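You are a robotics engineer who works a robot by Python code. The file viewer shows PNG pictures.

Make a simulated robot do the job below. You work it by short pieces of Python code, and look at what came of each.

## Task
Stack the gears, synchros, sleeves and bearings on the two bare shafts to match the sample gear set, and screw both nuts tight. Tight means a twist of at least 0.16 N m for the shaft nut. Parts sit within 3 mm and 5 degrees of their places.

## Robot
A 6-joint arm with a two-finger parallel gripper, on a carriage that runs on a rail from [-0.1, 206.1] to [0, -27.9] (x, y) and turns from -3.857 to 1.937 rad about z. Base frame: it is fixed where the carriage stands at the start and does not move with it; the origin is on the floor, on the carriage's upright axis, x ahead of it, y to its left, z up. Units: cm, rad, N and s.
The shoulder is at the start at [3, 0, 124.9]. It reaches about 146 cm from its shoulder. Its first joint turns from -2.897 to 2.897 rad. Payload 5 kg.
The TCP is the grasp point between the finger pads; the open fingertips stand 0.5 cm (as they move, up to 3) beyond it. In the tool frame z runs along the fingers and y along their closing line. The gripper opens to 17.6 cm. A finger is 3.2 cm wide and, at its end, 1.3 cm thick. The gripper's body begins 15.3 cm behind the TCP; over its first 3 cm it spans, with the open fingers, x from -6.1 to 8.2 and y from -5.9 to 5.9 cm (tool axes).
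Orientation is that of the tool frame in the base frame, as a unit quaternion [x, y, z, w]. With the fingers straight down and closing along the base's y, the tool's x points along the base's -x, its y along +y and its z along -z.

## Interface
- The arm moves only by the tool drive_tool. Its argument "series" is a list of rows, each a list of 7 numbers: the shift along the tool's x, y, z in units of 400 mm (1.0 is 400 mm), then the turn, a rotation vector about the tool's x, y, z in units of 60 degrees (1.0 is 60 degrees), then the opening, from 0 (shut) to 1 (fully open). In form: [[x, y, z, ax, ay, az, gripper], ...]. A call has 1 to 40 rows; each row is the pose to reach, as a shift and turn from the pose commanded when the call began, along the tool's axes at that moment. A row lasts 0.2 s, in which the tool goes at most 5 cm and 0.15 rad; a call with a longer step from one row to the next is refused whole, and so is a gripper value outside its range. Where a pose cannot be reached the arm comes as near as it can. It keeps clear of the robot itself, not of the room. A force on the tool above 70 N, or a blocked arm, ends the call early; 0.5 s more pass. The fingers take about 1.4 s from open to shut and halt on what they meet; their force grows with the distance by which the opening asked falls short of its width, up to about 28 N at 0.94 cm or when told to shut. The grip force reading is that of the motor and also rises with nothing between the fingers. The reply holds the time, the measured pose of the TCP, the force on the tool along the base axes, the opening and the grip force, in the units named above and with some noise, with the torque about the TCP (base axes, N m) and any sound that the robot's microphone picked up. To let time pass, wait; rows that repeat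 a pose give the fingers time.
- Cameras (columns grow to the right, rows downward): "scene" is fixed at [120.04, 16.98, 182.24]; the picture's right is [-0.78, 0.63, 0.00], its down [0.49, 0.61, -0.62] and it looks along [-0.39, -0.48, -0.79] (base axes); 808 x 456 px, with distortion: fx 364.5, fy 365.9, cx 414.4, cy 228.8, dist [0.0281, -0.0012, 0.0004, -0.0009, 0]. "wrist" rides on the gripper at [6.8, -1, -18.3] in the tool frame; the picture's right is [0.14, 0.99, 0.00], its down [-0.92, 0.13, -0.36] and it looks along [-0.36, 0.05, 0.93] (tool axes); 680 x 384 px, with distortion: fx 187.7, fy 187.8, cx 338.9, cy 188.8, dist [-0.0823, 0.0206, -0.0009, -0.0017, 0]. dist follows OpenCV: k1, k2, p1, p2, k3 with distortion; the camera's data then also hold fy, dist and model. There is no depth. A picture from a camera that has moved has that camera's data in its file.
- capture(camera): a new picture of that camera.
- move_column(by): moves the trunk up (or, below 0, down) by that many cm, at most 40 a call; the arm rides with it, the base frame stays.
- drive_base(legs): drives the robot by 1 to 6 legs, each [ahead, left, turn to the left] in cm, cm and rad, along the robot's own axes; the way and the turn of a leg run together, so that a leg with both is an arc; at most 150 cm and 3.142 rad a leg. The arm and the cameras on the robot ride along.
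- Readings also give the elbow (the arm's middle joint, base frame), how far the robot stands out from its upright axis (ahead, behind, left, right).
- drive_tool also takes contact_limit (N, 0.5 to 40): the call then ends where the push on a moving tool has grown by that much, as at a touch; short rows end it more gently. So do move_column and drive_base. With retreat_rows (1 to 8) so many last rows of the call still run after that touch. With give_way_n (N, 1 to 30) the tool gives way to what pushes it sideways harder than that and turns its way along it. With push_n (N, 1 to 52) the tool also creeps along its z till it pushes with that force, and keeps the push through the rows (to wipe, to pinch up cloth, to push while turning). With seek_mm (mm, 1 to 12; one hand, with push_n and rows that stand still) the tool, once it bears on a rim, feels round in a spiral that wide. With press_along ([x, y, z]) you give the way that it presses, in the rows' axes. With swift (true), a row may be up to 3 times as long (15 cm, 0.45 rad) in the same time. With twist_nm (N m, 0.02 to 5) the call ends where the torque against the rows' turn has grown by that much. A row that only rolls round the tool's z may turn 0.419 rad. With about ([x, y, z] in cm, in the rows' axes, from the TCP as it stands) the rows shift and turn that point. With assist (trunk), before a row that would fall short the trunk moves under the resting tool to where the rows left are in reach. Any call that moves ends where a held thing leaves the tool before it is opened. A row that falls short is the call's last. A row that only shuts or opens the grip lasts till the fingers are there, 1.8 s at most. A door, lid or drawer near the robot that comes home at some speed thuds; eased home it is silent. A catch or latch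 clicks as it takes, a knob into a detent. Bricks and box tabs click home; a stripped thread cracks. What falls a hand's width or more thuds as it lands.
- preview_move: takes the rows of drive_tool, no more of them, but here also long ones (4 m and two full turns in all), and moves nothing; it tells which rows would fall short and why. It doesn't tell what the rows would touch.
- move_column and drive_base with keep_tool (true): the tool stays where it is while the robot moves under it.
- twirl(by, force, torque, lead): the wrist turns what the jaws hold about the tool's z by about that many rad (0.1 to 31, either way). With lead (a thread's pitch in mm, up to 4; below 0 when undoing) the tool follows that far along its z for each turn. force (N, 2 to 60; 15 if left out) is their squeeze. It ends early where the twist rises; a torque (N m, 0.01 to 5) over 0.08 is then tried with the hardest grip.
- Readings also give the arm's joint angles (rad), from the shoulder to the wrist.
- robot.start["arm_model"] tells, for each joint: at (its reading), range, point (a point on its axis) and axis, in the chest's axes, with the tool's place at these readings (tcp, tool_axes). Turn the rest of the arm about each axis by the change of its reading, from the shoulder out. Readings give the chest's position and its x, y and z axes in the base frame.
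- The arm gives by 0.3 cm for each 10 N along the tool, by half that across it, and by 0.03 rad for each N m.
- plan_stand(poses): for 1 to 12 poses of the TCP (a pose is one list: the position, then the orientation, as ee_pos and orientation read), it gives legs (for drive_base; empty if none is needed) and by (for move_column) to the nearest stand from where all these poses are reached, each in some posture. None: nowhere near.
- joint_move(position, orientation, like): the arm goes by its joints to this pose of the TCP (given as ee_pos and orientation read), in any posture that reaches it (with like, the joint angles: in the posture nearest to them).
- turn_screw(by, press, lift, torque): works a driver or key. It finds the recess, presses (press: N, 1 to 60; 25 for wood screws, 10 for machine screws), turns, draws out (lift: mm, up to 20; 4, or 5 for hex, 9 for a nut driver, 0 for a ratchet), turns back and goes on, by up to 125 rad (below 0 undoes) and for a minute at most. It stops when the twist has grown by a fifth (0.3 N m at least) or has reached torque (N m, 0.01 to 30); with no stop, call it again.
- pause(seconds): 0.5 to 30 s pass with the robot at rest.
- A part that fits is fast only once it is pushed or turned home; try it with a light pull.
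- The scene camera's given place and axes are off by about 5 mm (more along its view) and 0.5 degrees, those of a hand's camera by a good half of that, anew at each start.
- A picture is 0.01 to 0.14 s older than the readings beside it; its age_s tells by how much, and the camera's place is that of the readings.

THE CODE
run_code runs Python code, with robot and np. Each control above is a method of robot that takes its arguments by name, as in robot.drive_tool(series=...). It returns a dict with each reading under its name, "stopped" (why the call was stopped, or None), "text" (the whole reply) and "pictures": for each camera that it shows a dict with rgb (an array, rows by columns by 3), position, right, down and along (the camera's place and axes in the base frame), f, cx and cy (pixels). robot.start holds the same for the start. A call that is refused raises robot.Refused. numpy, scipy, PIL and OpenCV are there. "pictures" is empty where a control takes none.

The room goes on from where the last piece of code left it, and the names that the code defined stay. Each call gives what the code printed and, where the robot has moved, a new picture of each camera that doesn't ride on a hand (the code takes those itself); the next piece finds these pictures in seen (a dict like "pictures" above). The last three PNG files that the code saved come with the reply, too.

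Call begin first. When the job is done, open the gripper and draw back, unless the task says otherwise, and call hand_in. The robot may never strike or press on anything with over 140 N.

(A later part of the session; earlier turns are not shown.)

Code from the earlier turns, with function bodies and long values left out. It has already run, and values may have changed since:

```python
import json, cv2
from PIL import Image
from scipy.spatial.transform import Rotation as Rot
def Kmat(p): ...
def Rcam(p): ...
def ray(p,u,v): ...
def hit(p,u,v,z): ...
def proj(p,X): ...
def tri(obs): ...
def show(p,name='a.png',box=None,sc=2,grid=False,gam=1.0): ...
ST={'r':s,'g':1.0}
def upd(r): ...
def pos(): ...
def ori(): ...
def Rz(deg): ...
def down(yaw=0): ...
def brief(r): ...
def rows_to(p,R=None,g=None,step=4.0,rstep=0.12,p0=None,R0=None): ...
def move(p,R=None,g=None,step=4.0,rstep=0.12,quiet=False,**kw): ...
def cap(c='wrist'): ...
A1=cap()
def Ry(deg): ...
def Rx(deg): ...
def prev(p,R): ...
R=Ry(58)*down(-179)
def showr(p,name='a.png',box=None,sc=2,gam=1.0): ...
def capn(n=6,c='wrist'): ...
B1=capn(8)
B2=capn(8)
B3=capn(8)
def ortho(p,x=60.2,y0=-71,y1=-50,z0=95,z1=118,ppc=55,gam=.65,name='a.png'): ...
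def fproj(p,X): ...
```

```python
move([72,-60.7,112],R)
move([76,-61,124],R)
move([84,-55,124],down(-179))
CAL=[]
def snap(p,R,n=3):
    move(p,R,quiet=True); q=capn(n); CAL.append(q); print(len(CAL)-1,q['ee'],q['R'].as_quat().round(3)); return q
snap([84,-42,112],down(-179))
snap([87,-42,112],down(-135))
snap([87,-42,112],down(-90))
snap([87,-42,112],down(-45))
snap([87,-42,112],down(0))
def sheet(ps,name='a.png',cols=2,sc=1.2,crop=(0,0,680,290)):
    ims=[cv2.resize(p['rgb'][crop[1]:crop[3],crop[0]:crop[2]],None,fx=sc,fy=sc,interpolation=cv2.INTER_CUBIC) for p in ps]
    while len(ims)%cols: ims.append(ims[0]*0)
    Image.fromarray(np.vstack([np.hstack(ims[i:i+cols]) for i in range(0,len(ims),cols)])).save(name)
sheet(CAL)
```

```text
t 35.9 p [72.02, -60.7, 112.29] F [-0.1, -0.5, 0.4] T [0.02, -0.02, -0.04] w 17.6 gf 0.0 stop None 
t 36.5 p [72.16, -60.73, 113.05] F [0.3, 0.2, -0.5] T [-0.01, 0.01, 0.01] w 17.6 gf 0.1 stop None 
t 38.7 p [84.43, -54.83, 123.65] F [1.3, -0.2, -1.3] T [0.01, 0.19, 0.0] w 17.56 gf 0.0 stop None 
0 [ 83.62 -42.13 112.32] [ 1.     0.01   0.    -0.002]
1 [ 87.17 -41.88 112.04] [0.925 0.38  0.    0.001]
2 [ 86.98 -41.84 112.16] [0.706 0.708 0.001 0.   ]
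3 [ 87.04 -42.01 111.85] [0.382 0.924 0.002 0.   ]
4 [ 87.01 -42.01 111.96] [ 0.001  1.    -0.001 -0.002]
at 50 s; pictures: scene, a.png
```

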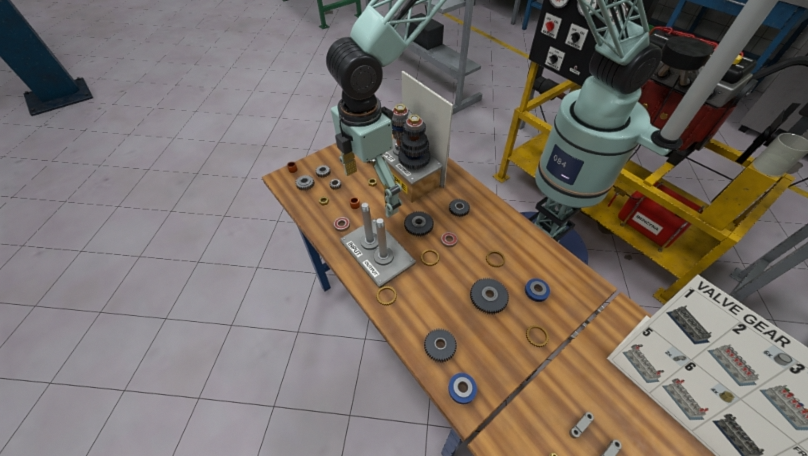

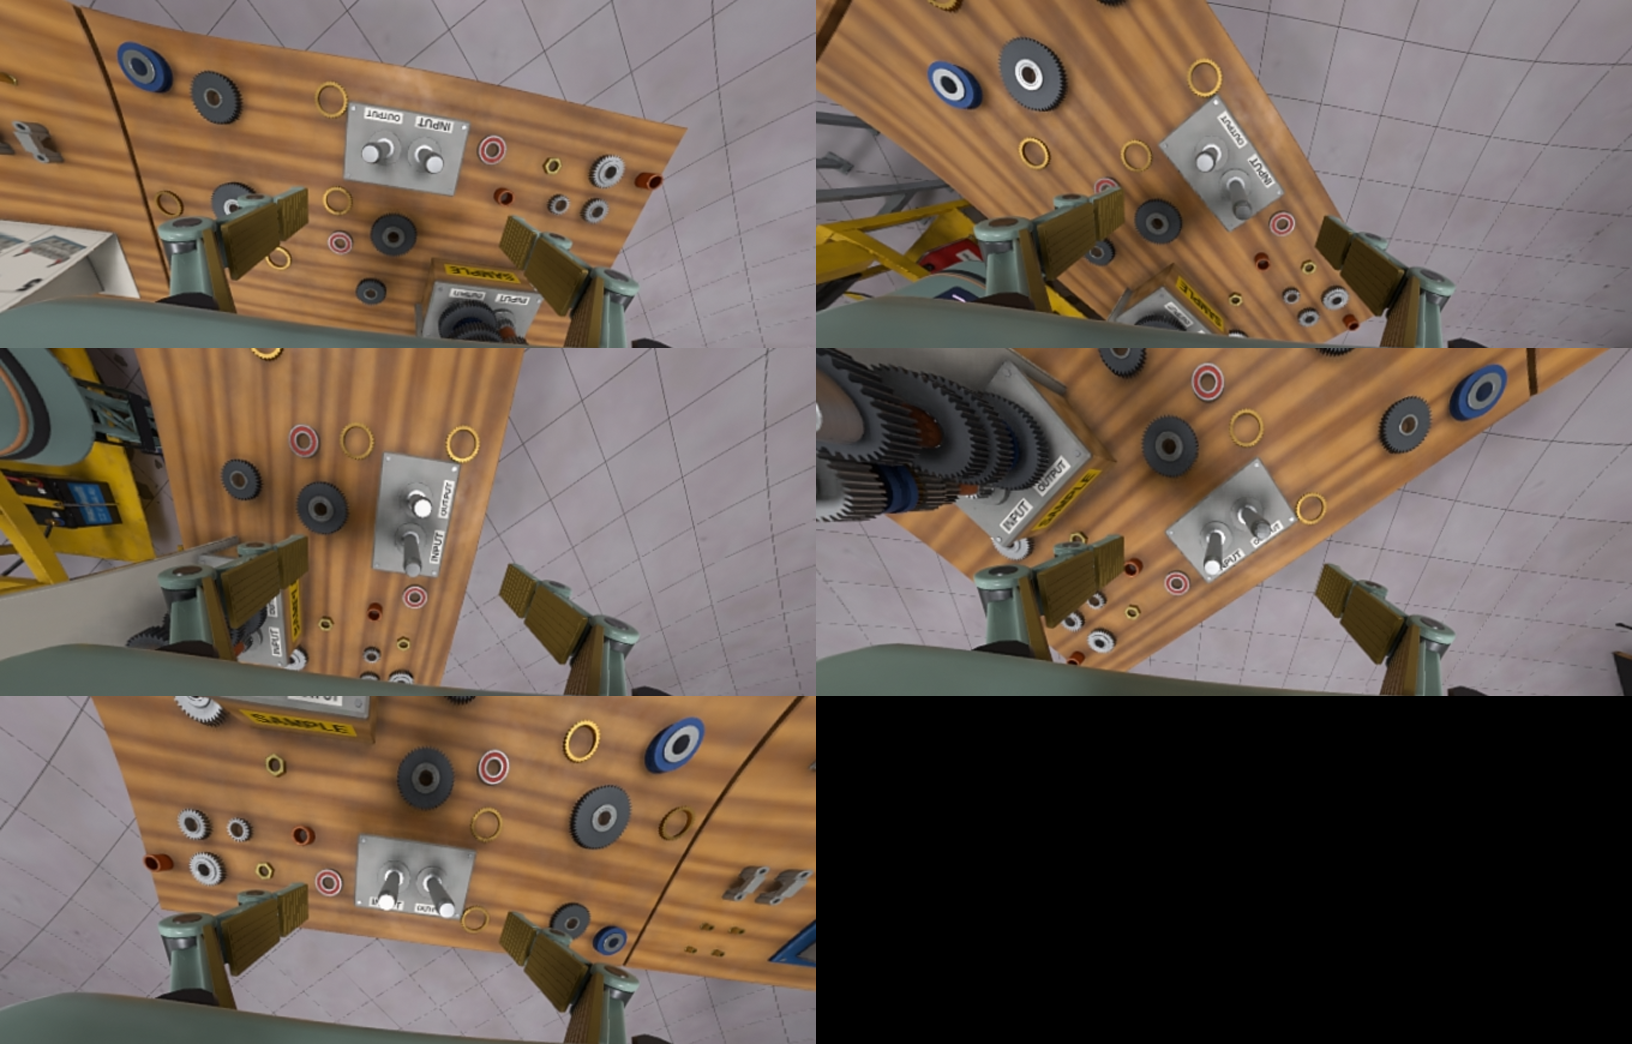

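```python
def top(p,c,half,z,ppc=20,gam=1.0):
    hx,hy=(half,half) if np.isscalar(half) else half
    xs=c[0]+(np.arange(int(2*hx*ppc))-(int(2*hx*ppc)-1)/2)/ppc; ys=c[1]+(np.arange(int(2*hy*ppc))-(int(2*hy*ppc)-1)/2)/ppc
    X,Y=np.meshgrid(xs,ys,indexing='ij');P=np.c_[X.ravel(),Y.ravel(),np.full(X.size,z)]
    uv=fproj(p,P).reshape(X.shape+(2,)).astype(np.float32)
    im=cv2.remap(p['rgb'],uv[...,0],uv[...,1],cv2.INTER_CUBIC)
    if gam!=1: im=(255*(im/255.)**gam).astype(np.uint8)
    return im   # rows: +x down, cols: +y right
def topgrid(p,c,half,z,ppc,g=5,gam=1.0):
    im=top(p,c,half,z,ppc,gam).copy();hx,hy=(half,half) if np.isscalar(half) else half
    for x in np.arange(np.ceil((c[0]-hx)/g)*g,c[0]+hx,g):
        v=int((x-c[0]+hx)*ppc);cv2.line(im,(0,v),(12,v),(0,255,255),1);cv2.putText(im,'%g'%x,(14,v+4),0,.4,(0,255,255),1)
    for y in np.arange(np.ceil((c[1]-hy)/g)*g,c[1]+hy,g):
        u=int((y-c[1]+hy)*ppc);cv2.line(im,(u,0),(u,12),(0,255,255),1);cv2.putText(im,'%g'%y,(u-12,24),0,.4,(0,255,255),1)
    return im
a=topgrid(CAL[4],(75,-43),(30,58),87,12);b=topgrid(A1,(75,-43),(30,58),87,12)
Image.fromarray(np.vstack([a,b])).save('a.png')
# nominal extrinsics
for q in CAL:
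    print(q['R'].inv().apply(q['position']-q['ee']).round(2), (q['R'].inv()*Rot.from_matrix(Rcam(q))).as_rotvec().round(4))
```

```text
[  6.75  -1.02 -18.23] [-0.3068 -0.2656  1.4163]
[  6.76  -1.06 -18.32] [-0.3032 -0.2633  1.4144]
[  6.78  -1.07 -18.16] [-0.3054 -0.264   1.4146]
[  6.95  -0.99 -18.35] [-0.3053 -0.2655  1.4173]
[  7.02  -1.02 -18.22] [-0.3049 -0.2635  1.4137]
at 50 s; pictures: a.png
```

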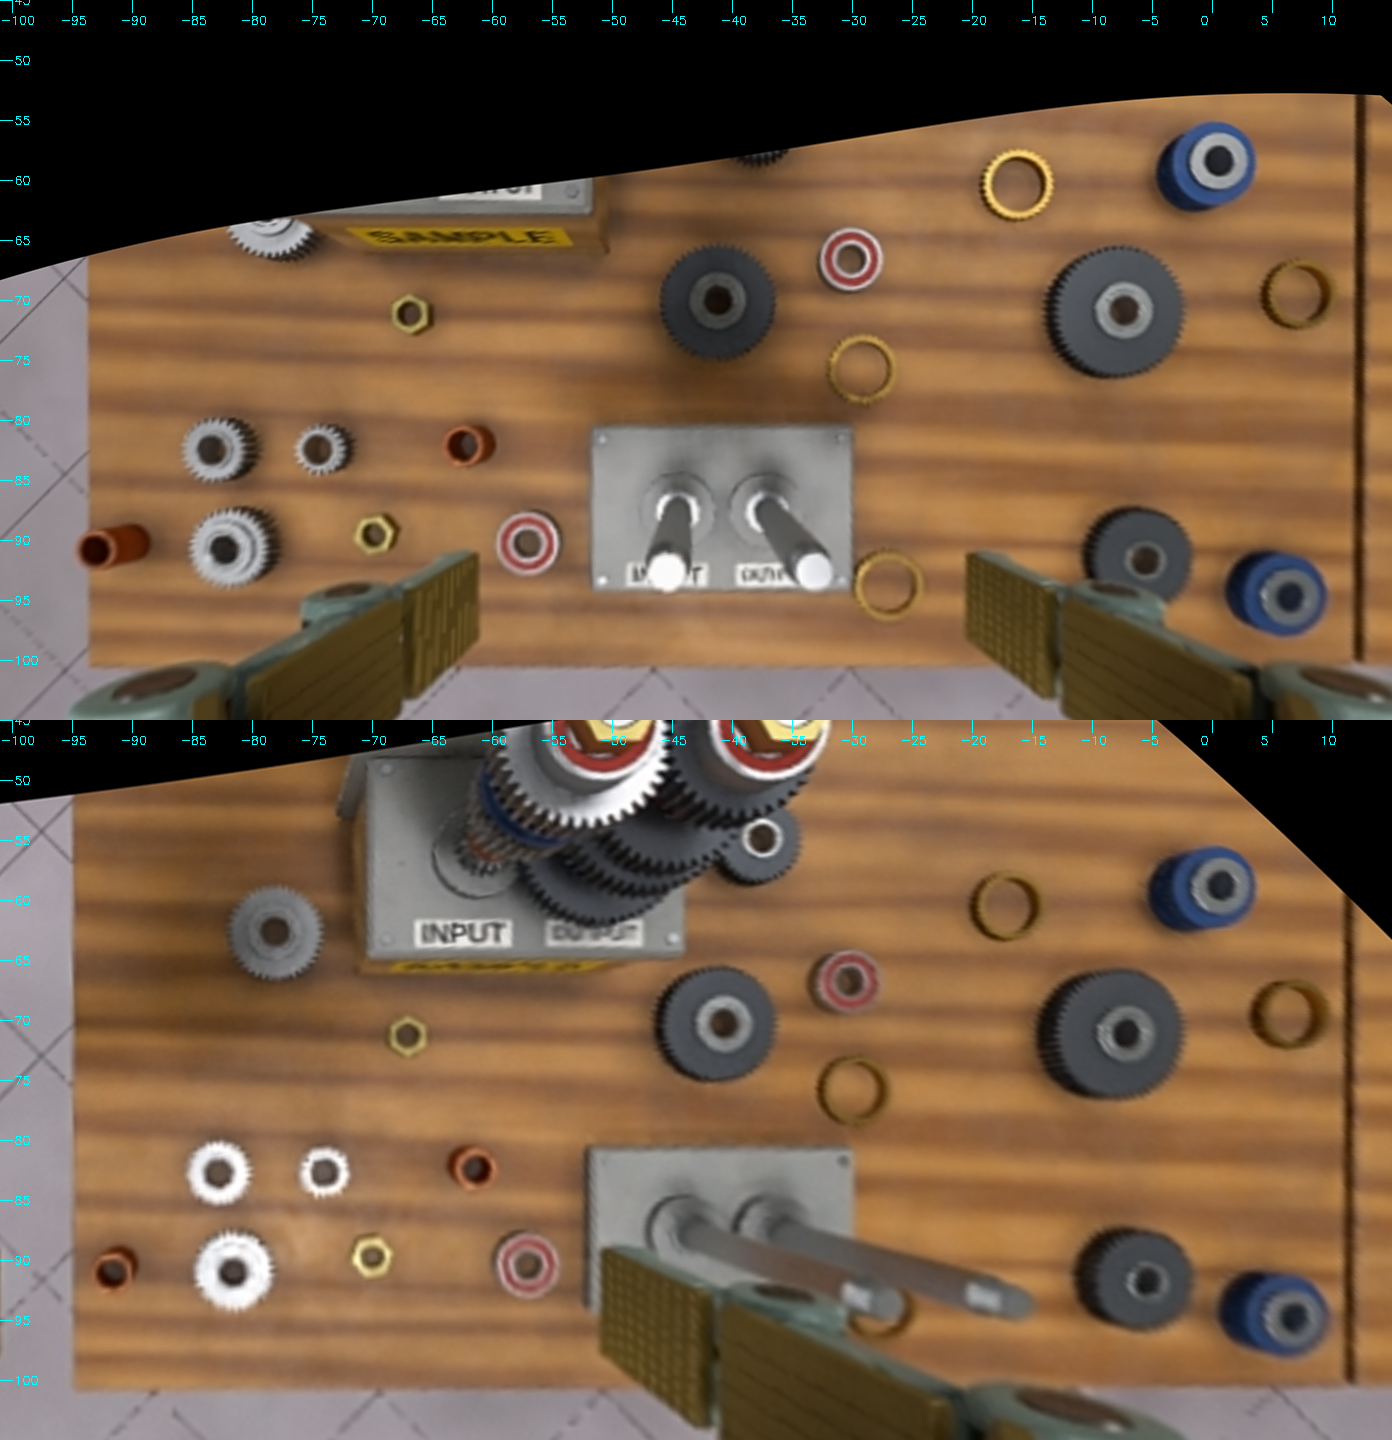

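```python
CMD={'p':pos(),'R':down(0)}
def go(p=None,R=None,g=None,step=4.0,rstep=0.12,quiet=True,hold=0,**kw):
    p=CMD['p'].copy() if p is None else np.array(p,float)
    R=CMD['R'] if R is None else R
    if g is not None: ST['g']=g
    rows=rows_to(p,R,None,step,rstep,CMD['p'],CMD['R'])
    assert len(rows)+hold<=40,len(rows)
    rows+= [rows[-1]]*hold
    r=upd(robot.drive_tool(series=rows,**kw))
    CMD['p']=p;CMD['R']=R
    e=np.linalg.norm(pos()-p)
    if r['stopped'] or e>0.6:
        print('!! stop/short',r['stopped'],'err',(pos()-p).round(2)); 
        if not r['stopped']: print(r['text'])
    if not quiet or r['stopped']: brief(r)
    return r
LOG=[]
c0=CMD['p'].copy()
for d in [(0,0,0),(-3,0,0),(-3,3,0),(0,3,0),(0,3,3),(0,0,3),(0,0,0),(0.1,0,0),(0.2,0,0),(0.3,0,0),(0,0,0),(0,-5,0),(0,0,0)]:
    go(c0+d); q=capn(2); q['cmd']=CMD['p'].copy();q['cmdR']=CMD['R'];LOG.append(q)
    print(d,(q['ee']-q['cmd']).round(2),(q['position']-q['cmd']).round(2),q['R'].as_quat().round(3),q['along'],q['right'],ST['r']['joint angles'])
```

```text
(0, 0, 0) [ 0.   -0.01  0.  ] [-6.95 -0.97 18.24] [ 0.001  1.    -0.001 -0.002] [ 0.3542  0.0487 -0.9339] [-1.370e-01  9.905e-01 -4.000e-04] [0.171, 0.712, 0.0, 1.534, -0.003, 0.899, -0.168]
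(-3, 0, 0) [-0.13 -0.05  0.16] [-6.86 -0.9  18.48] [ 0.001  1.    -0.001 -0.002] [ 0.3547  0.0462 -0.9339] [-0.1374  0.9905 -0.0032] [0.178, 0.672, 0.0, 1.618, -0.003, 0.857, -0.175]
(-3, 3, 0) [-0.09 -0.25  0.26] [-6.93 -1.   18.52] [ 0.001  1.    -0.001 -0.002] [ 0.3545  0.0472 -0.9339] [-0.1359  0.9907 -0.0015] [0.143, 0.665, 0.0, 1.628, -0.003, 0.852, -0.14]
(0, 3, 0) [-0.06 -0.06  0.04] [-6.91 -0.94 18.4 ] [ 0.     1.     0.    -0.001] [ 0.3568  0.0486 -0.9329] [-1.371e-01  9.905e-01 -9.000e-04] [0.136, 0.705, 0.0, 1.546, -0.003, 0.894, -0.133]
(0, 3, 3) [ 0.   -0.13  0.23] [-6.85 -1.14 18.54] [ 0.     1.     0.    -0.001] [ 0.3548  0.0489 -0.9337] [-1.361e-01  9.907e-01  1.000e-04] [0.138, 0.679, 0.0, 1.524, -0.002, 0.942, -0.134]
(0, 0, 3) [-0.04 -0.07  0.23] [-7.   -0.95 18.57] [ 0.     1.     0.    -0.001] [ 0.3544  0.0507 -0.9337] [-0.1377  0.9905  0.0015] [0.173, 0.684, 0.0, 1.511, -0.002, 0.949, -0.169]
(0, 0, 0) [ 0.02 -0.12  0.14] [-6.83 -0.95 18.56] [ 0.     1.     0.    -0.001] [ 0.3554  0.0485 -0.9335] [-1.373e-01  9.905e-01 -8.000e-04] [0.171, 0.71, 0.0, 1.532, -0.003, 0.902, -0.168]
(0.1, 0, 0) [-0.02  0.03  0.13] [-6.8  -0.93 18.52] [ 0.     1.     0.    -0.001] [ 0.3551  0.0481 -0.9336] [-0.1374  0.9905 -0.0013] [0.171, 0.712, 0.0, 1.529, -0.003, 0.904, -0.168]
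(0.2, 0, 0) [-0.12  0.03  0.13] [-6.9  -0.93 18.52] [ 0.     1.     0.    -0.001] [ 0.3551  0.0481 -0.9336] [-0.1374  0.9905 -0.0013] [0.171, 0.712, 0.0, 1.529, -0.003, 0.904, -0.168]
(0.3, 0, 0) [-0.04 -0.14 -0.02] [-6.87 -0.9  18.34] [ 0.     1.     0.    -0.001] [ 0.355   0.0481 -0.9336] [-0.1366  0.9906 -0.001 ] [0.171, 0.716, 0.0, 1.527, -0.003, 0.904, -0.168]
(0, 0, 0) [ 0.06 -0.1   0.17] [-6.77 -0.86 18.41] [ 0.     1.     0.    -0.001] [ 0.3546  0.0476 -0.9338] [-1.354e-01  9.908e-01 -8.000e-04] [0.171, 0.712, 0.0, 1.532, -0.003, 0.901, -0.168]
(0, -5, 0) [ 0.13 -0.13  0.04] [-6.71 -0.93 18.4 ] [ 0.001  1.    -0.001 -0.001] [ 0.3568  0.0485 -0.9329] [-1.370e-01  9.905e-01 -9.000e-04] [0.227, 0.726, 0.0, 1.503, -0.002, 0.916, -0.225]
(0, 0, 0) [ 0.18 -0.07 -0.1 ] [-6.6  -0.9  18.32] [ 0.001  1.    -0.001 -0.001] [ 0.3541  0.0489 -0.9339] [-1.385e-01  9.904e-01 -7.000e-04] [0.171, 0.714, 0.0, 1.529, -0.003, 0.901, -0.168]
at 66 s; pictures: scene
```

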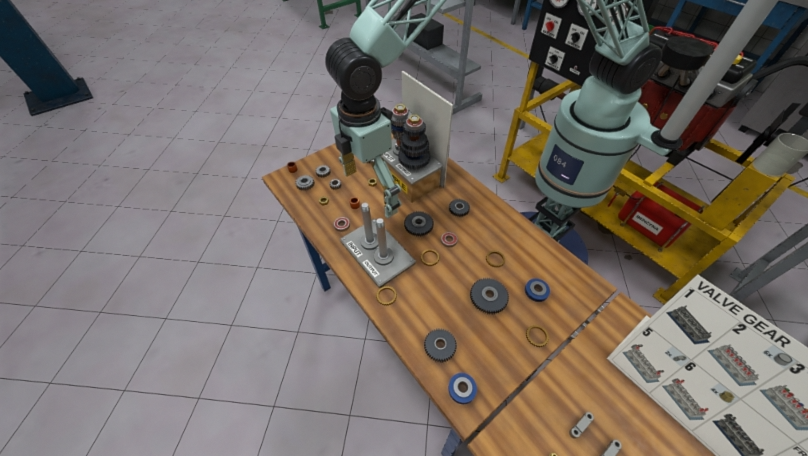

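```python
def cropat(p,X,h=35,sc=7,gam=.7,flip=False):
    u,v=fproj(p,np.array(X,float))[0]
    M=np.array([[1/sc,0,u-h],[0,1/sc,v-h]])
    c=cv2.warpAffine(p['rgb'],M,(int(2*h*sc),int(2*h*sc)),flags=cv2.INTER_CUBIC|cv2.WARP_INVERSE_MAP)
    c=(255*(c/255.)**gam).astype(np.uint8)
    return c[::-1,::-1] if flip else c
def tile(ims,name='a.png',cols=3):
    ims=list(ims)
    while len(ims)%cols: ims.append(ims[0]*0)
    Image.fromarray(np.vstack([np.hstack(ims[i:i+cols]) for i in range(0,len(ims),cols)])).save(name)
tile([cropat(B3,X,flip=True) for X in [(62.5,-78,87),(55,-38,87),(70,-41,87),(66.5,-30,87),(60.5,-16.5,86),(60.2,-61,104.4)]])
```

```text
at 66 s; pictures: a.png
```

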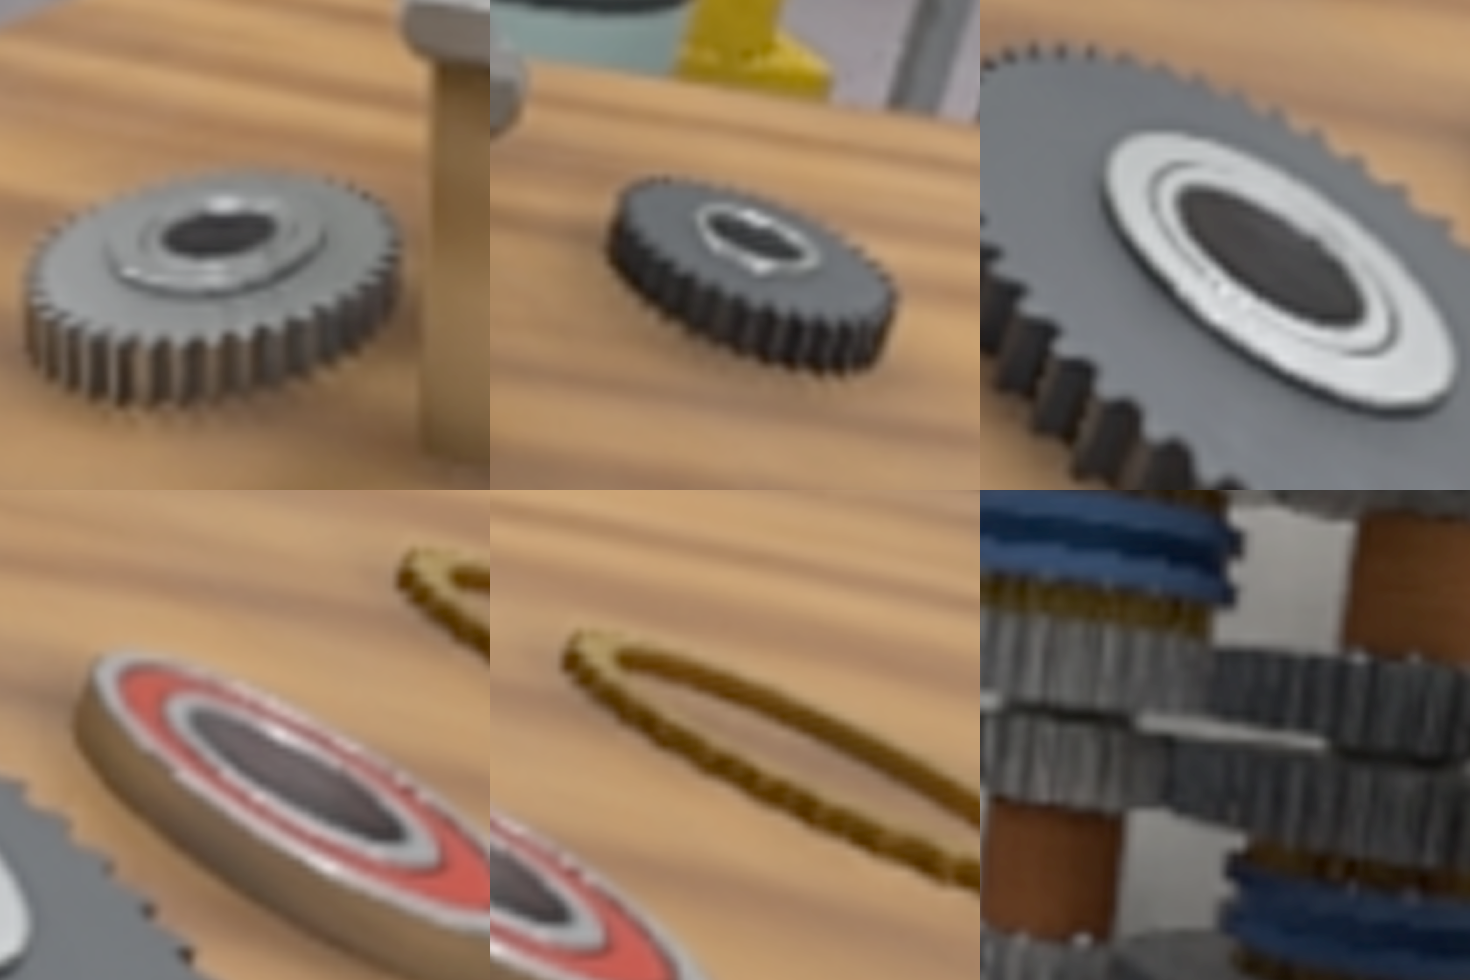

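```python
def snap(p,R,n=2):
    go(p,R); q=capn(n); q['cmd']=CMD['p'].copy();q['cmdR']=CMD['R'];q['j']=ST['r']['joint angles'];q['chest']=ST['r']['chest position']
    CAL.append(q); print(len(CAL)-1,q['ee'],(q['ee']-q['cmd']).round(2),q['R'].as_quat().round(3)); return q
go([87,-76,112],down(0))
snap([88,-80,96],down(0))
snap([88,-68,96],down(0))
go([86,-72,112],down(0));go([78,-20,112],down(0))
snap([74,-26,95],down(0))
snap([70,-8,94],down(0))
snap([74,2,94],down(0))
snap([96,-3,94],down(0))
sheet(CAL[5:],sc=1.2)
```

```text
5 [ 87.85 -80.09  96.28] [-0.15 -0.09  0.28] [ 0.     1.    -0.001  0.001]
6 [ 88.14 -67.91  96.21] [0.14 0.09 0.21] [ 0.001  1.    -0.002  0.   ]
7 [ 73.83 -26.21  94.97] [-0.17 -0.21 -0.03] [ 0.     1.    -0.002 -0.001]
8 [69.98 -8.01 93.93] [-0.02 -0.01 -0.07] [ 0.002  1.    -0.003  0.   ]
9 [73.9   1.86 93.91] [-0.1  -0.14 -0.09] [-0.001  1.    -0.002  0.   ]
10 [96.08 -3.23 93.87] [ 0.08 -0.23 -0.13] [ 0.001  1.    -0.001  0.   ]
at 84 s; pictures: scene, a.png
```

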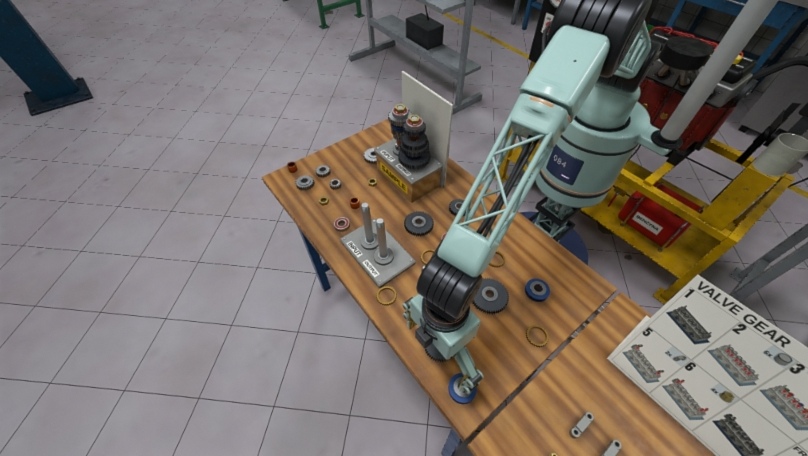

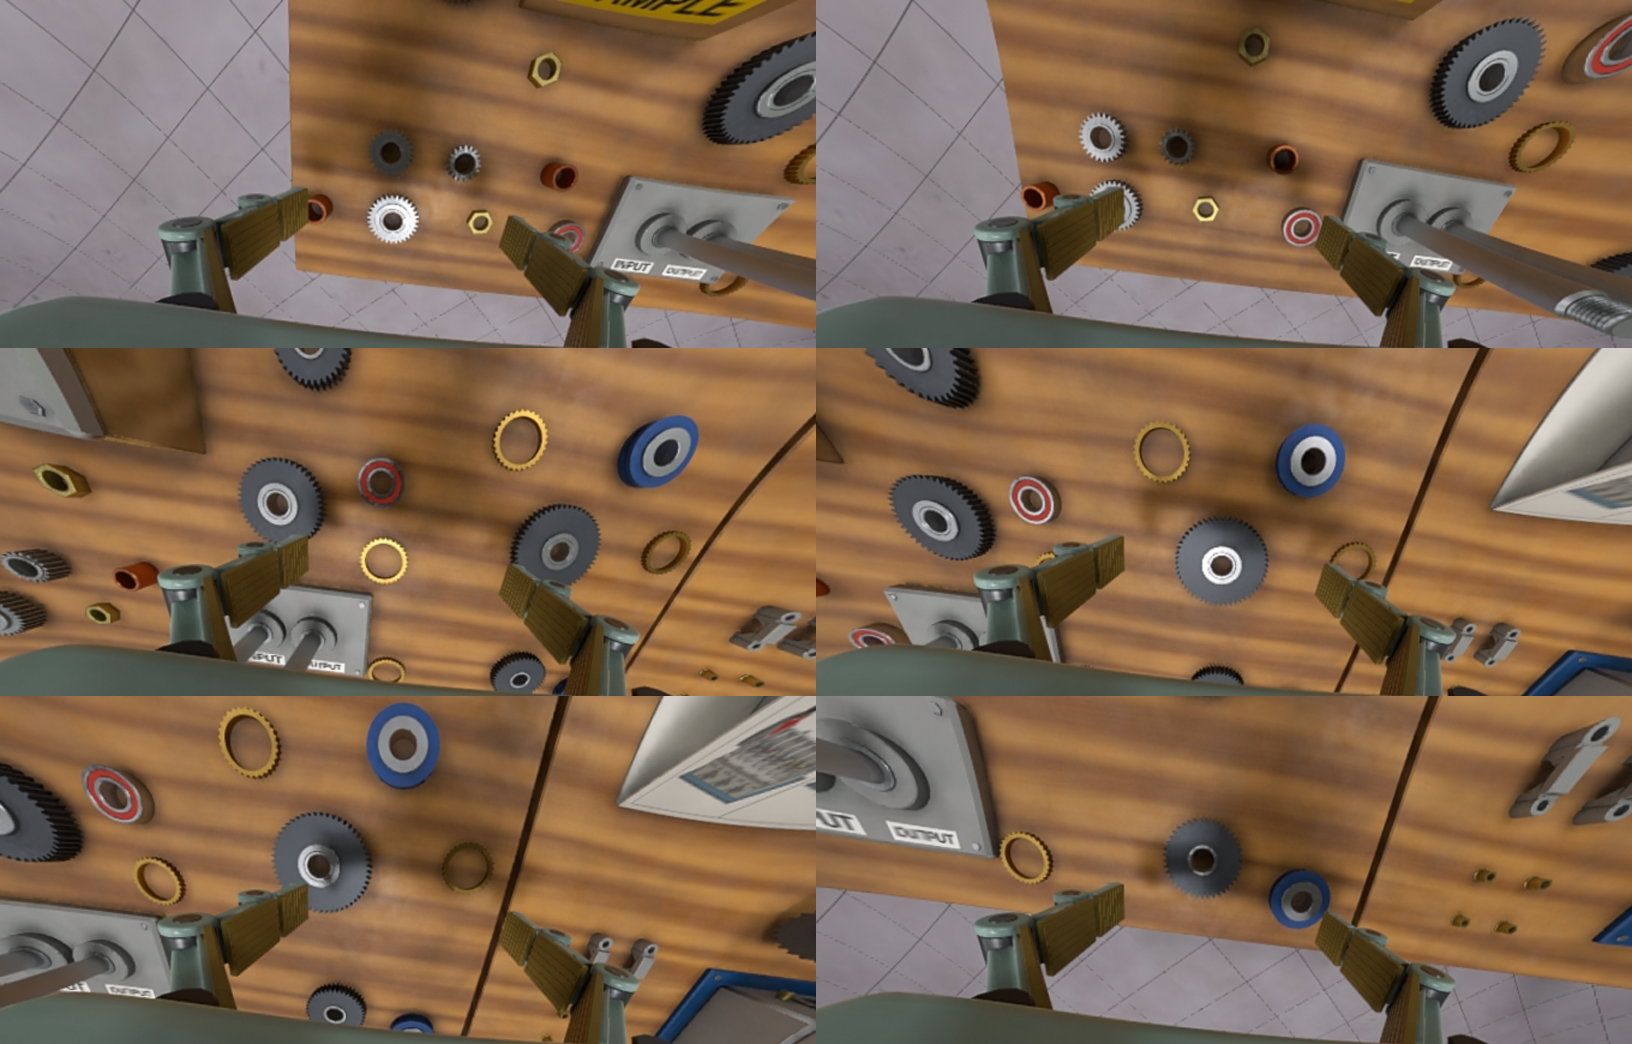

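```python
go([74,-15,97],down(0))
snap([72,-18,94],down(-60))
snap([70,-18,94],down(-120))
snap([66,-18,94],down(-175))
go([70,-15,97],down(-60))
go([70,-15,97],down(0))
snap([70,-15,94],down(60))
snap([70,-15,94],down(110))
snap([74,-18,104],down(90))
snap([80,-25,110],down(90))
snap([87.3,-42,109],down(90))
snap([87.3,-36,109],down(90))
sheet(CAL[11:],sc=1.1)
```

```text
11 [ 71.95 -18.03  94.03] [-0.05 -0.03  0.03] [ 0.5    0.866 -0.001  0.   ]
12 [ 70.01 -18.02  94.03] [ 0.01 -0.02  0.03] [0.866 0.5   0.    0.002]
13 [ 66.31 -18.19  93.99] [ 0.31 -0.19 -0.01] [ 0.997  0.077  0.001 -0.016]
14 [ 70.09 -14.83  93.98] [ 0.09  0.17 -0.02] [-0.529  0.849  0.014  0.009]
15 [ 70.06 -14.88  93.95] [ 0.06  0.12 -0.05] [ 0.838 -0.546 -0.01  -0.011]
16 [ 74.32 -18.03 104.  ] [ 0.32 -0.03  0.  ] [ 0.732 -0.681 -0.011 -0.01 ]
!! stop/short None err [ 0.74  0.28 -0.05]
clock: 107.5
ee_pos: [80.74, -24.72, 109.95]
orientation: [0.732, -0.681, -0.015, -0.01]
wrist_force: [0.6, 0.2, -0.5]
torque: [-0.01, 0.04, -0.04]
gripper_width: 17.59
grip_force: 0.1
joint angles: [-0.019, 0.641, 0.0, 1.745, 0.054, 0.763, -1.663]
elbow: [45.32, -26.42, 174.2]
joints allow a turn about the tool's z of: [4.538, -1.222]
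trunk travel left (down, up): [-21.6, 13.4]
robot x, y, heading: [-0.03, -27.69, 0.003]
stands out: [92.8, 24.7, 256.6, 24.7]
chest position: [-0.04, -27.49, 124.92]
chest axes: [[1.0, 0.0001, 0.0], [-0.0001, 1.0, -0.0001], [0.0, 0.0001, 1.0]]
17 [ 80.74 -24.69 109.94] [ 0.74  0.31 -0.06] [ 0.732 -0.682 -0.01  -0.01 ]
!! stop/short None err [ 1.79  0.76 -0.57]
clock: 110.1
ee_pos: [89.09, -41.24, 108.43]
orientation: [0.732, -0.682, -0.01, -0.01]
wrist_force: [0.9, 0.3, 0.5]
torque: [-0.05, -0.05, -0.03]
gripper_width: 17.59
grip_force: 0.0
joint angles: [0.169, 0.77, 0.0, 1.497, 0.038, 0.881, -1.836]
elbow: [50.51, -35.75, 168.55]
joints allow a turn about the tool's z of: [4.712, -1.047]
trunk travel left (down, up): [-21.6, 13.4]
robot x, y, heading: [-0.03, -27.68, 0.003]
stands out: [101.1, 24.7, 256.6, 24.7]
chest position: [-0.03, -27.49, 124.93]
chest axes: [[1.0, 0.0, 0.0], [0.0, 1.0, -0.0001], [0.0, 0.0001, 1.0]]
18 [ 89.09 -41.24 108.41] [ 1.79  0.76 -0.59] [ 0.732 -0.682 -0.01  -0.01 ]
!! stop/short None err [ 1.4   0.72 -0.47]
clock: 112.1
ee_pos: [88.7, -35.28, 108.53]
orientation: [0.732, -0.682, -0.01, -0.01]
wrist_force: [-0.9, 0.6, 0.0]
torque: [-0.02, -0.01, -0.03]
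gripper_width: 17.59
grip_force: 0.1
joint angles: [0.103, 0.752, 0.0, 1.534, 0.038, 0.86, -1.77]
elbow: [50.37, -32.21, 169.11]
joints allow a turn about the tool's z of: [4.712, -1.222]
trunk travel left (down, up): [-21.6, 13.4]
robot x, y, heading: [-0.03, -27.68, 0.003]
stands out: [100.7, 24.7, 256.6, 24.7]
chest position: [-0.03, -27.5, 124.92]
chest axes: [[1.0, 0.0, 0.0], [0.0, 1.0, 0.0001], [0.0, -0.0001, 1.0]]
19 [ 88.7  -35.28 108.55] [ 1.4   0.72 -0.45] [ 0.732 -0.682 -0.01  -0.01 ]
at 113 s; pictures: scene, a.png
```

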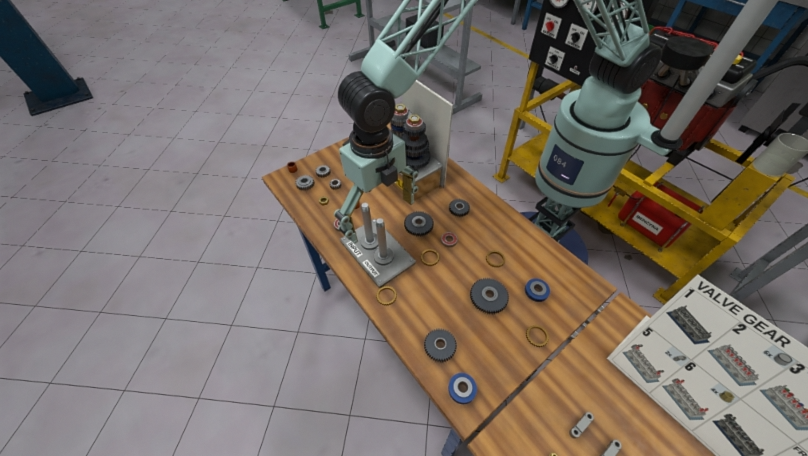

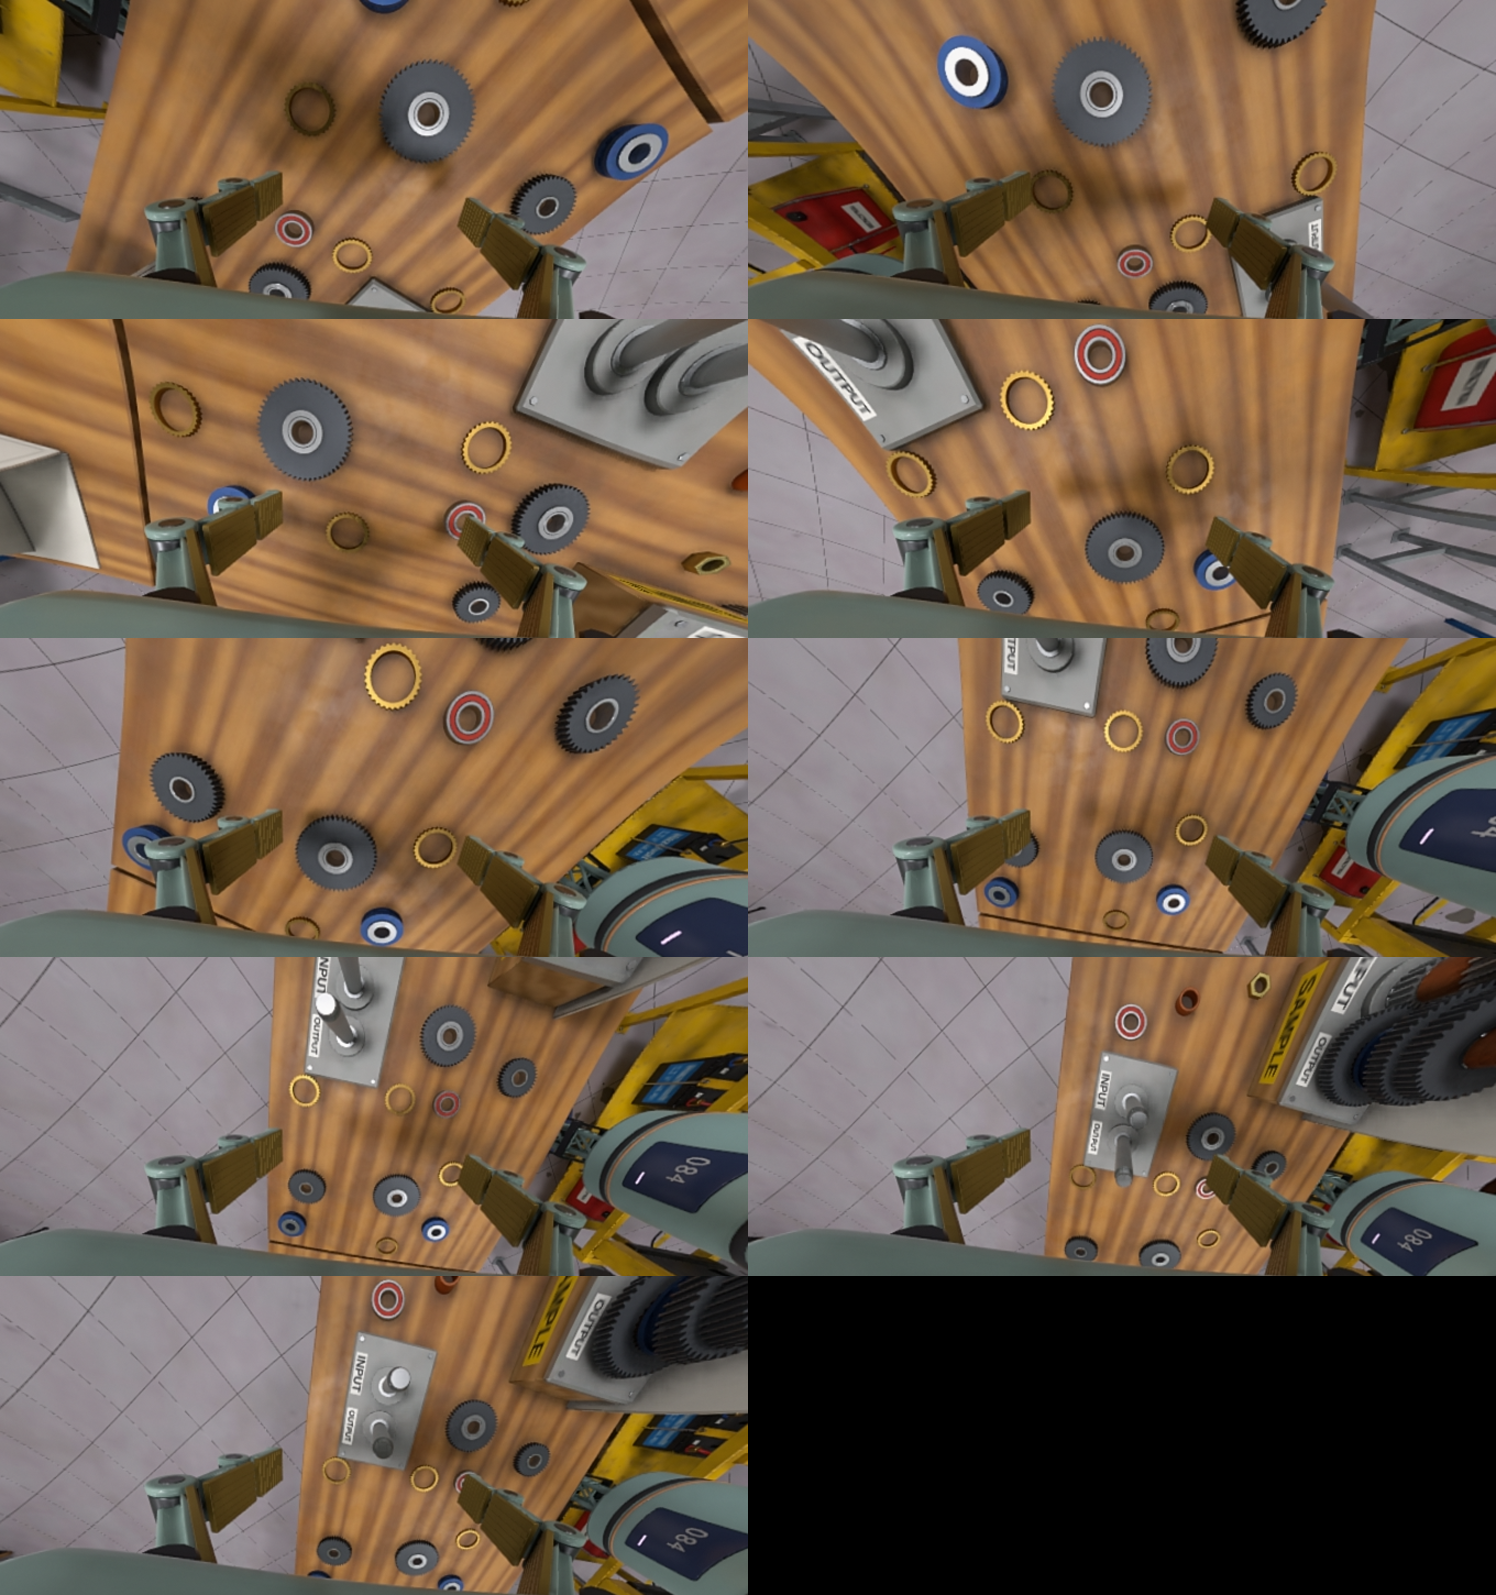

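```python
from scipy.optimize import least_squares, minimize
from scipy.ndimage import map_coordinates
class Stop(Exception): pass
def sync():
    upd(robot.pause(seconds=0.5)); CMD['p']=pos();CMD['R']=ori()
def go(p=None,R=None,g=None,step=4.0,rstep=0.12,quiet=True,hold=0,soft=False,**kw):
    p=CMD['p'].copy() if p is None else np.array(p,float)
    R=CMD['R'] if R is None else R
    if g is not None: ST['g']=g
    rows=rows_to(p,R,None,step,rstep,CMD['p'],CMD['R'])
    assert len(rows)+hold<=40,len(rows)
    rows+= [rows[-1]]*hold
    r=upd(robot.drive_tool(series=rows,**kw))
    CMD['p']=p;CMD['R']=R
    e=np.linalg.norm(pos()-p);ea=(ori()*R.inv()).magnitude()
    if not quiet: brief(r)
    if r['stopped'] or e>0.7 or ea>0.025:
        if quiet: brief(r)
        print('!! stop/short',r['stopped'],'err',(pos()-p).round(2),round(ea,3))
        if not r['stopped']: print(r['text'])
        CMD['p']=pos();CMD['R']=ori()
        if not soft: raise Stop()
    return r
sync();go([87.3,-42,112],down(0));sync();go([87.3,-42,112],down(0),quiet=False)
def edgefit(p,c,z,r,pol,feat=None,win=0.35,n=72,it=3,fixr=False,amask=None):
    """circle in plane z; pol=+1: feature grows outward. returns cx,cy,r,rms,frac"""
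    im=p['rgb'].astype(float); F=feat(im) if feat else im.mean(2)
    c=np.array(c[:2],float);th=np.arange(n)*2*np.pi/n
    if amask is not None: th=th[amask(th)]
    D=np.c_[np.cos(th),np.sin(th)]
    for k in range(it):
        t=np.linspace(-win,win,41)
        P=c[None,None]+D[:,None]*(r+t)[None,:,None]
        uv=fproj(p,np.c_[P.reshape(-1,2),np.full(P.size//2,z)])
        V=map_coordinates(F,[uv[:,1],uv[:,0]],order=3 if F.size<0 else 1,cval=0).reshape(len(th),-1)
        from scipy.ndimage import gaussian_filter1d
        G=gaussian_filter1d(V,0.05/(t[1]-t[0]),axis=1,order=1)*pol
        i=G.argmax(1);ok=(i>1)&(i<39);gm=G.max(1)
        W=np.clip(G-0.5*gm[:,None],0,None)*(np.abs(np.arange(41)[None]-i[:,None])*(t[1]-t[0])<0.2)
        te=(W*t).sum(1)/(W.sum(1)+1e-9)
        ok&=gm>0.3*np.percentile(gm,70)
        if ok.sum()<12: return None
        E=c+D*(r+te)[:,None];E=E[ok]
        if fixr: sol=least_squares(lambda x:np.linalg.norm(E-x[:2],axis=1)-r,c,loss='cauchy',f_scale=.04);c=sol.x
        else: sol=least_squares(lambda x:np.linalg.norm(E-x[:2],axis=1)-x[2],[*c,r],loss='cauchy',f_scale=.04);c=sol.x[:2];r=sol.x[2]
        win=max(win*.7,min(win,.2))
    res=sol.fun
    return np.array([c[0],c[1],r,np.sqrt(np.mean(np.clip(res,-.15,.15)**2)),(np.abs(res)<.08).sum()/len(th)])
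red=lambda im:im[...,0]-im[...,1]
blue=lambda im:im[...,2]-im[...,0]
LM={'bearB':((66.6,-30.2),87.3,2.25,-1,red),'bearA':((90.3,-57),87.3,2.25,-1,red),
    'hubA':((59,-0.3),88.6,2.3,1,blue),'hubB':((94.4,5.2),88.6,2.3,1,blue),
    'oG1':((71,-7.9),87.8,2.3,-1,None),'oG2':((70.2,-41.2),87.8,2.3,-1,None)}
def visible(p,X,m=12):
    u,v=fproj(p,np.array(X,float))[0]
    if ((np.array(X)-p['position'])@p['along'])<1: return False
    return m<u<680-m and m<v<250
for k,(c,z,r,pol,f) in LM.items():
    print(k)
    for i,q in enumerate(CAL):
        if not visible(q,[*c,z]): continue
        e=edgefit(q,c,z,r,pol,f,win=.6,it=4)
        if e is not None and e[4]>.6: print('  ',i,e.round(2),q['position'].round(0))
```

```text
t 117.3 p [87.2, -41.97, 111.75] F [-0.8, 0.1, 0.4] T [0.03, -0.03, 0.01] w 17.59 gf 0.1 stop None 
bearB
   0 [ 6.776e+01 -3.000e+01  2.220e+00  1.000e-02  1.000e+00] [ 90. -41. 131.]
   2 [ 6.722e+01 -2.963e+01  2.180e+00  1.000e-02  1.000e+00] [ 86. -35. 130.]
   3 [ 6.703e+01 -2.977e+01  2.170e+00  1.000e-02  1.000e+00] [ 81. -38. 130.]
   4 [ 6.672e+01 -3.016e+01  2.180e+00  1.000e-02  1.000e+00] [ 80. -43. 130.]
   7 [ 6.681e+01 -3.016e+01  2.170e+00  1.000e-02  1.000e+00] [ 67. -27. 113.]
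   8 [ 66.87 -29.84   2.16   0.     1.  ] [ 63.  -9. 112.]
   9 [ 6.687e+01 -2.982e+01  2.160e+00  1.000e-02  1.000e+00] [ 67.   1. 112.]
   11 [ 6.709e+01 -2.966e+01  2.160e+00  1.000e-02  1.000e+00] [ 68. -13. 112.]
   12 [ 6.748e+01 -2.971e+01  2.170e+00  1.000e-02  1.000e+00] [ 73. -12. 112.]
   14 [ 6.699e+01 -3.020e+01  2.160e+00  1.000e-02  1.000e+00] [ 68. -22. 112.]
   15 [ 6.740e+01 -3.039e+01  2.160e+00  1.000e-02  1.000e+00] [ 74. -21. 112.]
   16 [ 6.731e+01 -3.037e+01  2.180e+00  1.000e-02  1.000e+00] [ 76. -25. 122.]
   17 [ 6.738e+01 -3.057e+01  2.200e+00  1.000e-02  1.000e+00] [ 82. -32. 128.]
bearA
   0 [ 9.126e+01 -5.679e+01  2.190e+00  1.000e-02  1.000e+00] [ 90. -41. 131.]
   1 [ 9.119e+01 -5.652e+01  2.210e+00  2.000e-02  1.000e+00] [ 91. -36. 130.]
   2 [ 9.070e+01 -5.639e+01  2.230e+00  1.000e-02  1.000e+00] [ 86. -35. 130.]
   3 [ 9.049e+01 -5.659e+01  2.230e+00  1.000e-02  1.000e+00] [ 81. -38. 130.]
   4 [ 9.022e+01 -5.692e+01  2.200e+00  1.000e-02  1.000e+00] [ 80. -43. 130.]
   5 [ 9.044e+01 -5.705e+01  2.190e+00  1.000e-02  6.200e-01] [ 81. -81. 115.]
   6 [ 9.048e+01 -5.690e+01  2.180e+00  1.000e-02  1.000e+00] [ 81. -69. 115.]
   18 [ 9.092e+01 -5.731e+01  2.180e+00  1.000e-02  1.000e+00] [ 90. -48. 126.]
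   19 [ 9.09e+01 -5.73e+01  2.17e+00  1.00e-02  1.00e+00] [ 90. -42. 127.]
hubA
   0 [ 5.912e+01 -1.160e+00  2.350e+00  3.000e-02  7.500e-01] [ 90. -41. 131.]
   1 [ 6.033e+01 -6.300e-01  2.340e+00  2.000e-02  1.000e+00] [ 91. -36. 130.]
   4 [ 5.927e+01 -1.160e+00  2.350e+00  2.000e-02  1.000e+00] [ 80. -43. 130.]
   7 [ 5.937e+01 -1.120e+00  2.340e+00  3.000e-02  1.000e+00] [ 67. -27. 113.]
   8 [ 5.936e+01 -6.600e-01  2.290e+00  1.000e-02  1.000e+00] [ 63.  -9. 112.]
   9 [ 5.941e+01 -4.800e-01  2.280e+00  1.000e-02  1.000e+00] [ 67.   1. 112.]
   14 [ 5.958e+01 -1.240e+00  2.230e+00  1.000e-02  6.100e-01] [ 68. -22. 112.]
   16 [59.53 -0.86  1.79  0.06  0.71] [ 76. -25. 122.]
hubB
   0 [9.541e+01 4.930e+00 2.330e+00 2.000e-02 1.000e+00] [ 90. -41. 131.]
   3 [9.466e+01 5.190e+00 2.340e+00 2.000e-02 1.000e+00] [ 81. -38. 130.]
   4 [9.415e+01 4.490e+00 2.230e+00 2.000e-02 1.000e+00] [ 80. -43. 130.]
   10 [9.458e+01 5.310e+00 2.270e+00 1.000e-02 1.000e+00] [ 89.  -4. 112.]
   11 [9.421e+01 5.240e+00 2.350e+00 3.000e-02 1.000e+00] [ 68. -13. 112.]
   15 [9.456e+01 4.300e+00 2.290e+00 2.000e-02 6.400e-01] [ 74. -21. 112.]
   16 [9.482e+01 4.520e+00 2.280e+00 1.000e-02 1.000e+00] [ 76. -25. 122.]
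   17 [9.501e+01 4.300e+00 2.190e+00 1.000e-02 1.000e+00] [ 82. -32. 128.]
oG1
   1 [ 7.189e+01 -7.520e+00  2.280e+00  2.000e-02  1.000e+00] [ 91. -36. 130.]
   4 [ 7.104e+01 -7.940e+00  2.270e+00  2.000e-02  1.000e+00] [ 80. -43. 130.]
   7 [ 7.133e+01 -7.970e+00  2.280e+00  3.000e-02  9.900e-01] [ 67. -27. 113.]
   8 [ 7.14e+01 -7.96e+00  2.27e+00  1.00e-02  1.00e+00] [ 63.  -9. 112.]
   9 [ 7.135e+01 -8.070e+00  2.260e+00  3.000e-02  8.100e-01] [ 67.   1. 112.]
   11 [ 7.159e+01 -7.710e+00  2.260e+00  1.000e-02  1.000e+00] [ 68. -13. 112.]
   14 [ 7.146e+01 -8.160e+00  2.270e+00  2.000e-02  1.000e+00] [ 68. -22. 112.]
   15 [ 7.178e+01 -8.390e+00  2.260e+00  2.000e-02  1.000e+00] [ 74. -21. 112.]
   16 [ 7.174e+01 -8.260e+00  2.260e+00  2.000e-02  1.000e+00] [ 76. -25. 122.]
   17 [ 7.176e+01 -8.390e+00  2.280e+00  2.000e-02  1.000e+00] [ 82. -32. 128.]
oG2
   0 [ 7.121e+01 -4.107e+01  2.300e+00  2.000e-02  1.000e+00] [ 90. -41. 131.]
   1 [ 7.107e+01 -4.082e+01  2.290e+00  2.000e-02  1.000e+00] [ 91. -36. 130.]
   2 [ 7.065e+01 -4.073e+01  2.280e+00  3.000e-02  9.900e-01] [ 86. -35. 130.]
   3 [ 7.051e+01 -4.088e+01  2.290e+00  2.000e-02  1.000e+00] [ 81. -38. 130.]
   4 [ 7.023e+01 -4.121e+01  2.290e+00  2.000e-02  1.000e+00] [ 80. -43. 130.]
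   5 [ 7.034e+01 -4.078e+01  2.280e+00  5.000e-02  6.700e-01] [ 81. -81. 115.]
   6 [ 7.031e+01 -4.070e+01  2.290e+00  3.000e-02  9.900e-01] [ 81. -69. 115.]
   7 [ 7.043e+01 -4.145e+01  2.270e+00  1.000e-02  1.000e+00] [ 67. -27. 113.]
   8 [ 7.054e+01 -4.133e+01  2.290e+00  3.000e-02  9.900e-01] [ 63.  -9. 112.]
   17 [ 7.082e+01 -4.173e+01  2.260e+00  1.000e-02  1.000e+00] [ 82. -32. 128.]
   18 [ 7.084e+01 -4.155e+01  2.260e+00  2.000e-02  1.000e+00] [ 90. -48. 126.]
   19 [ 7.082e+01 -4.159e+01  2.270e+00  2.000e-02  1.000e+00] [ 90. -42. 127.]
at 117 s; pictures: scene
```

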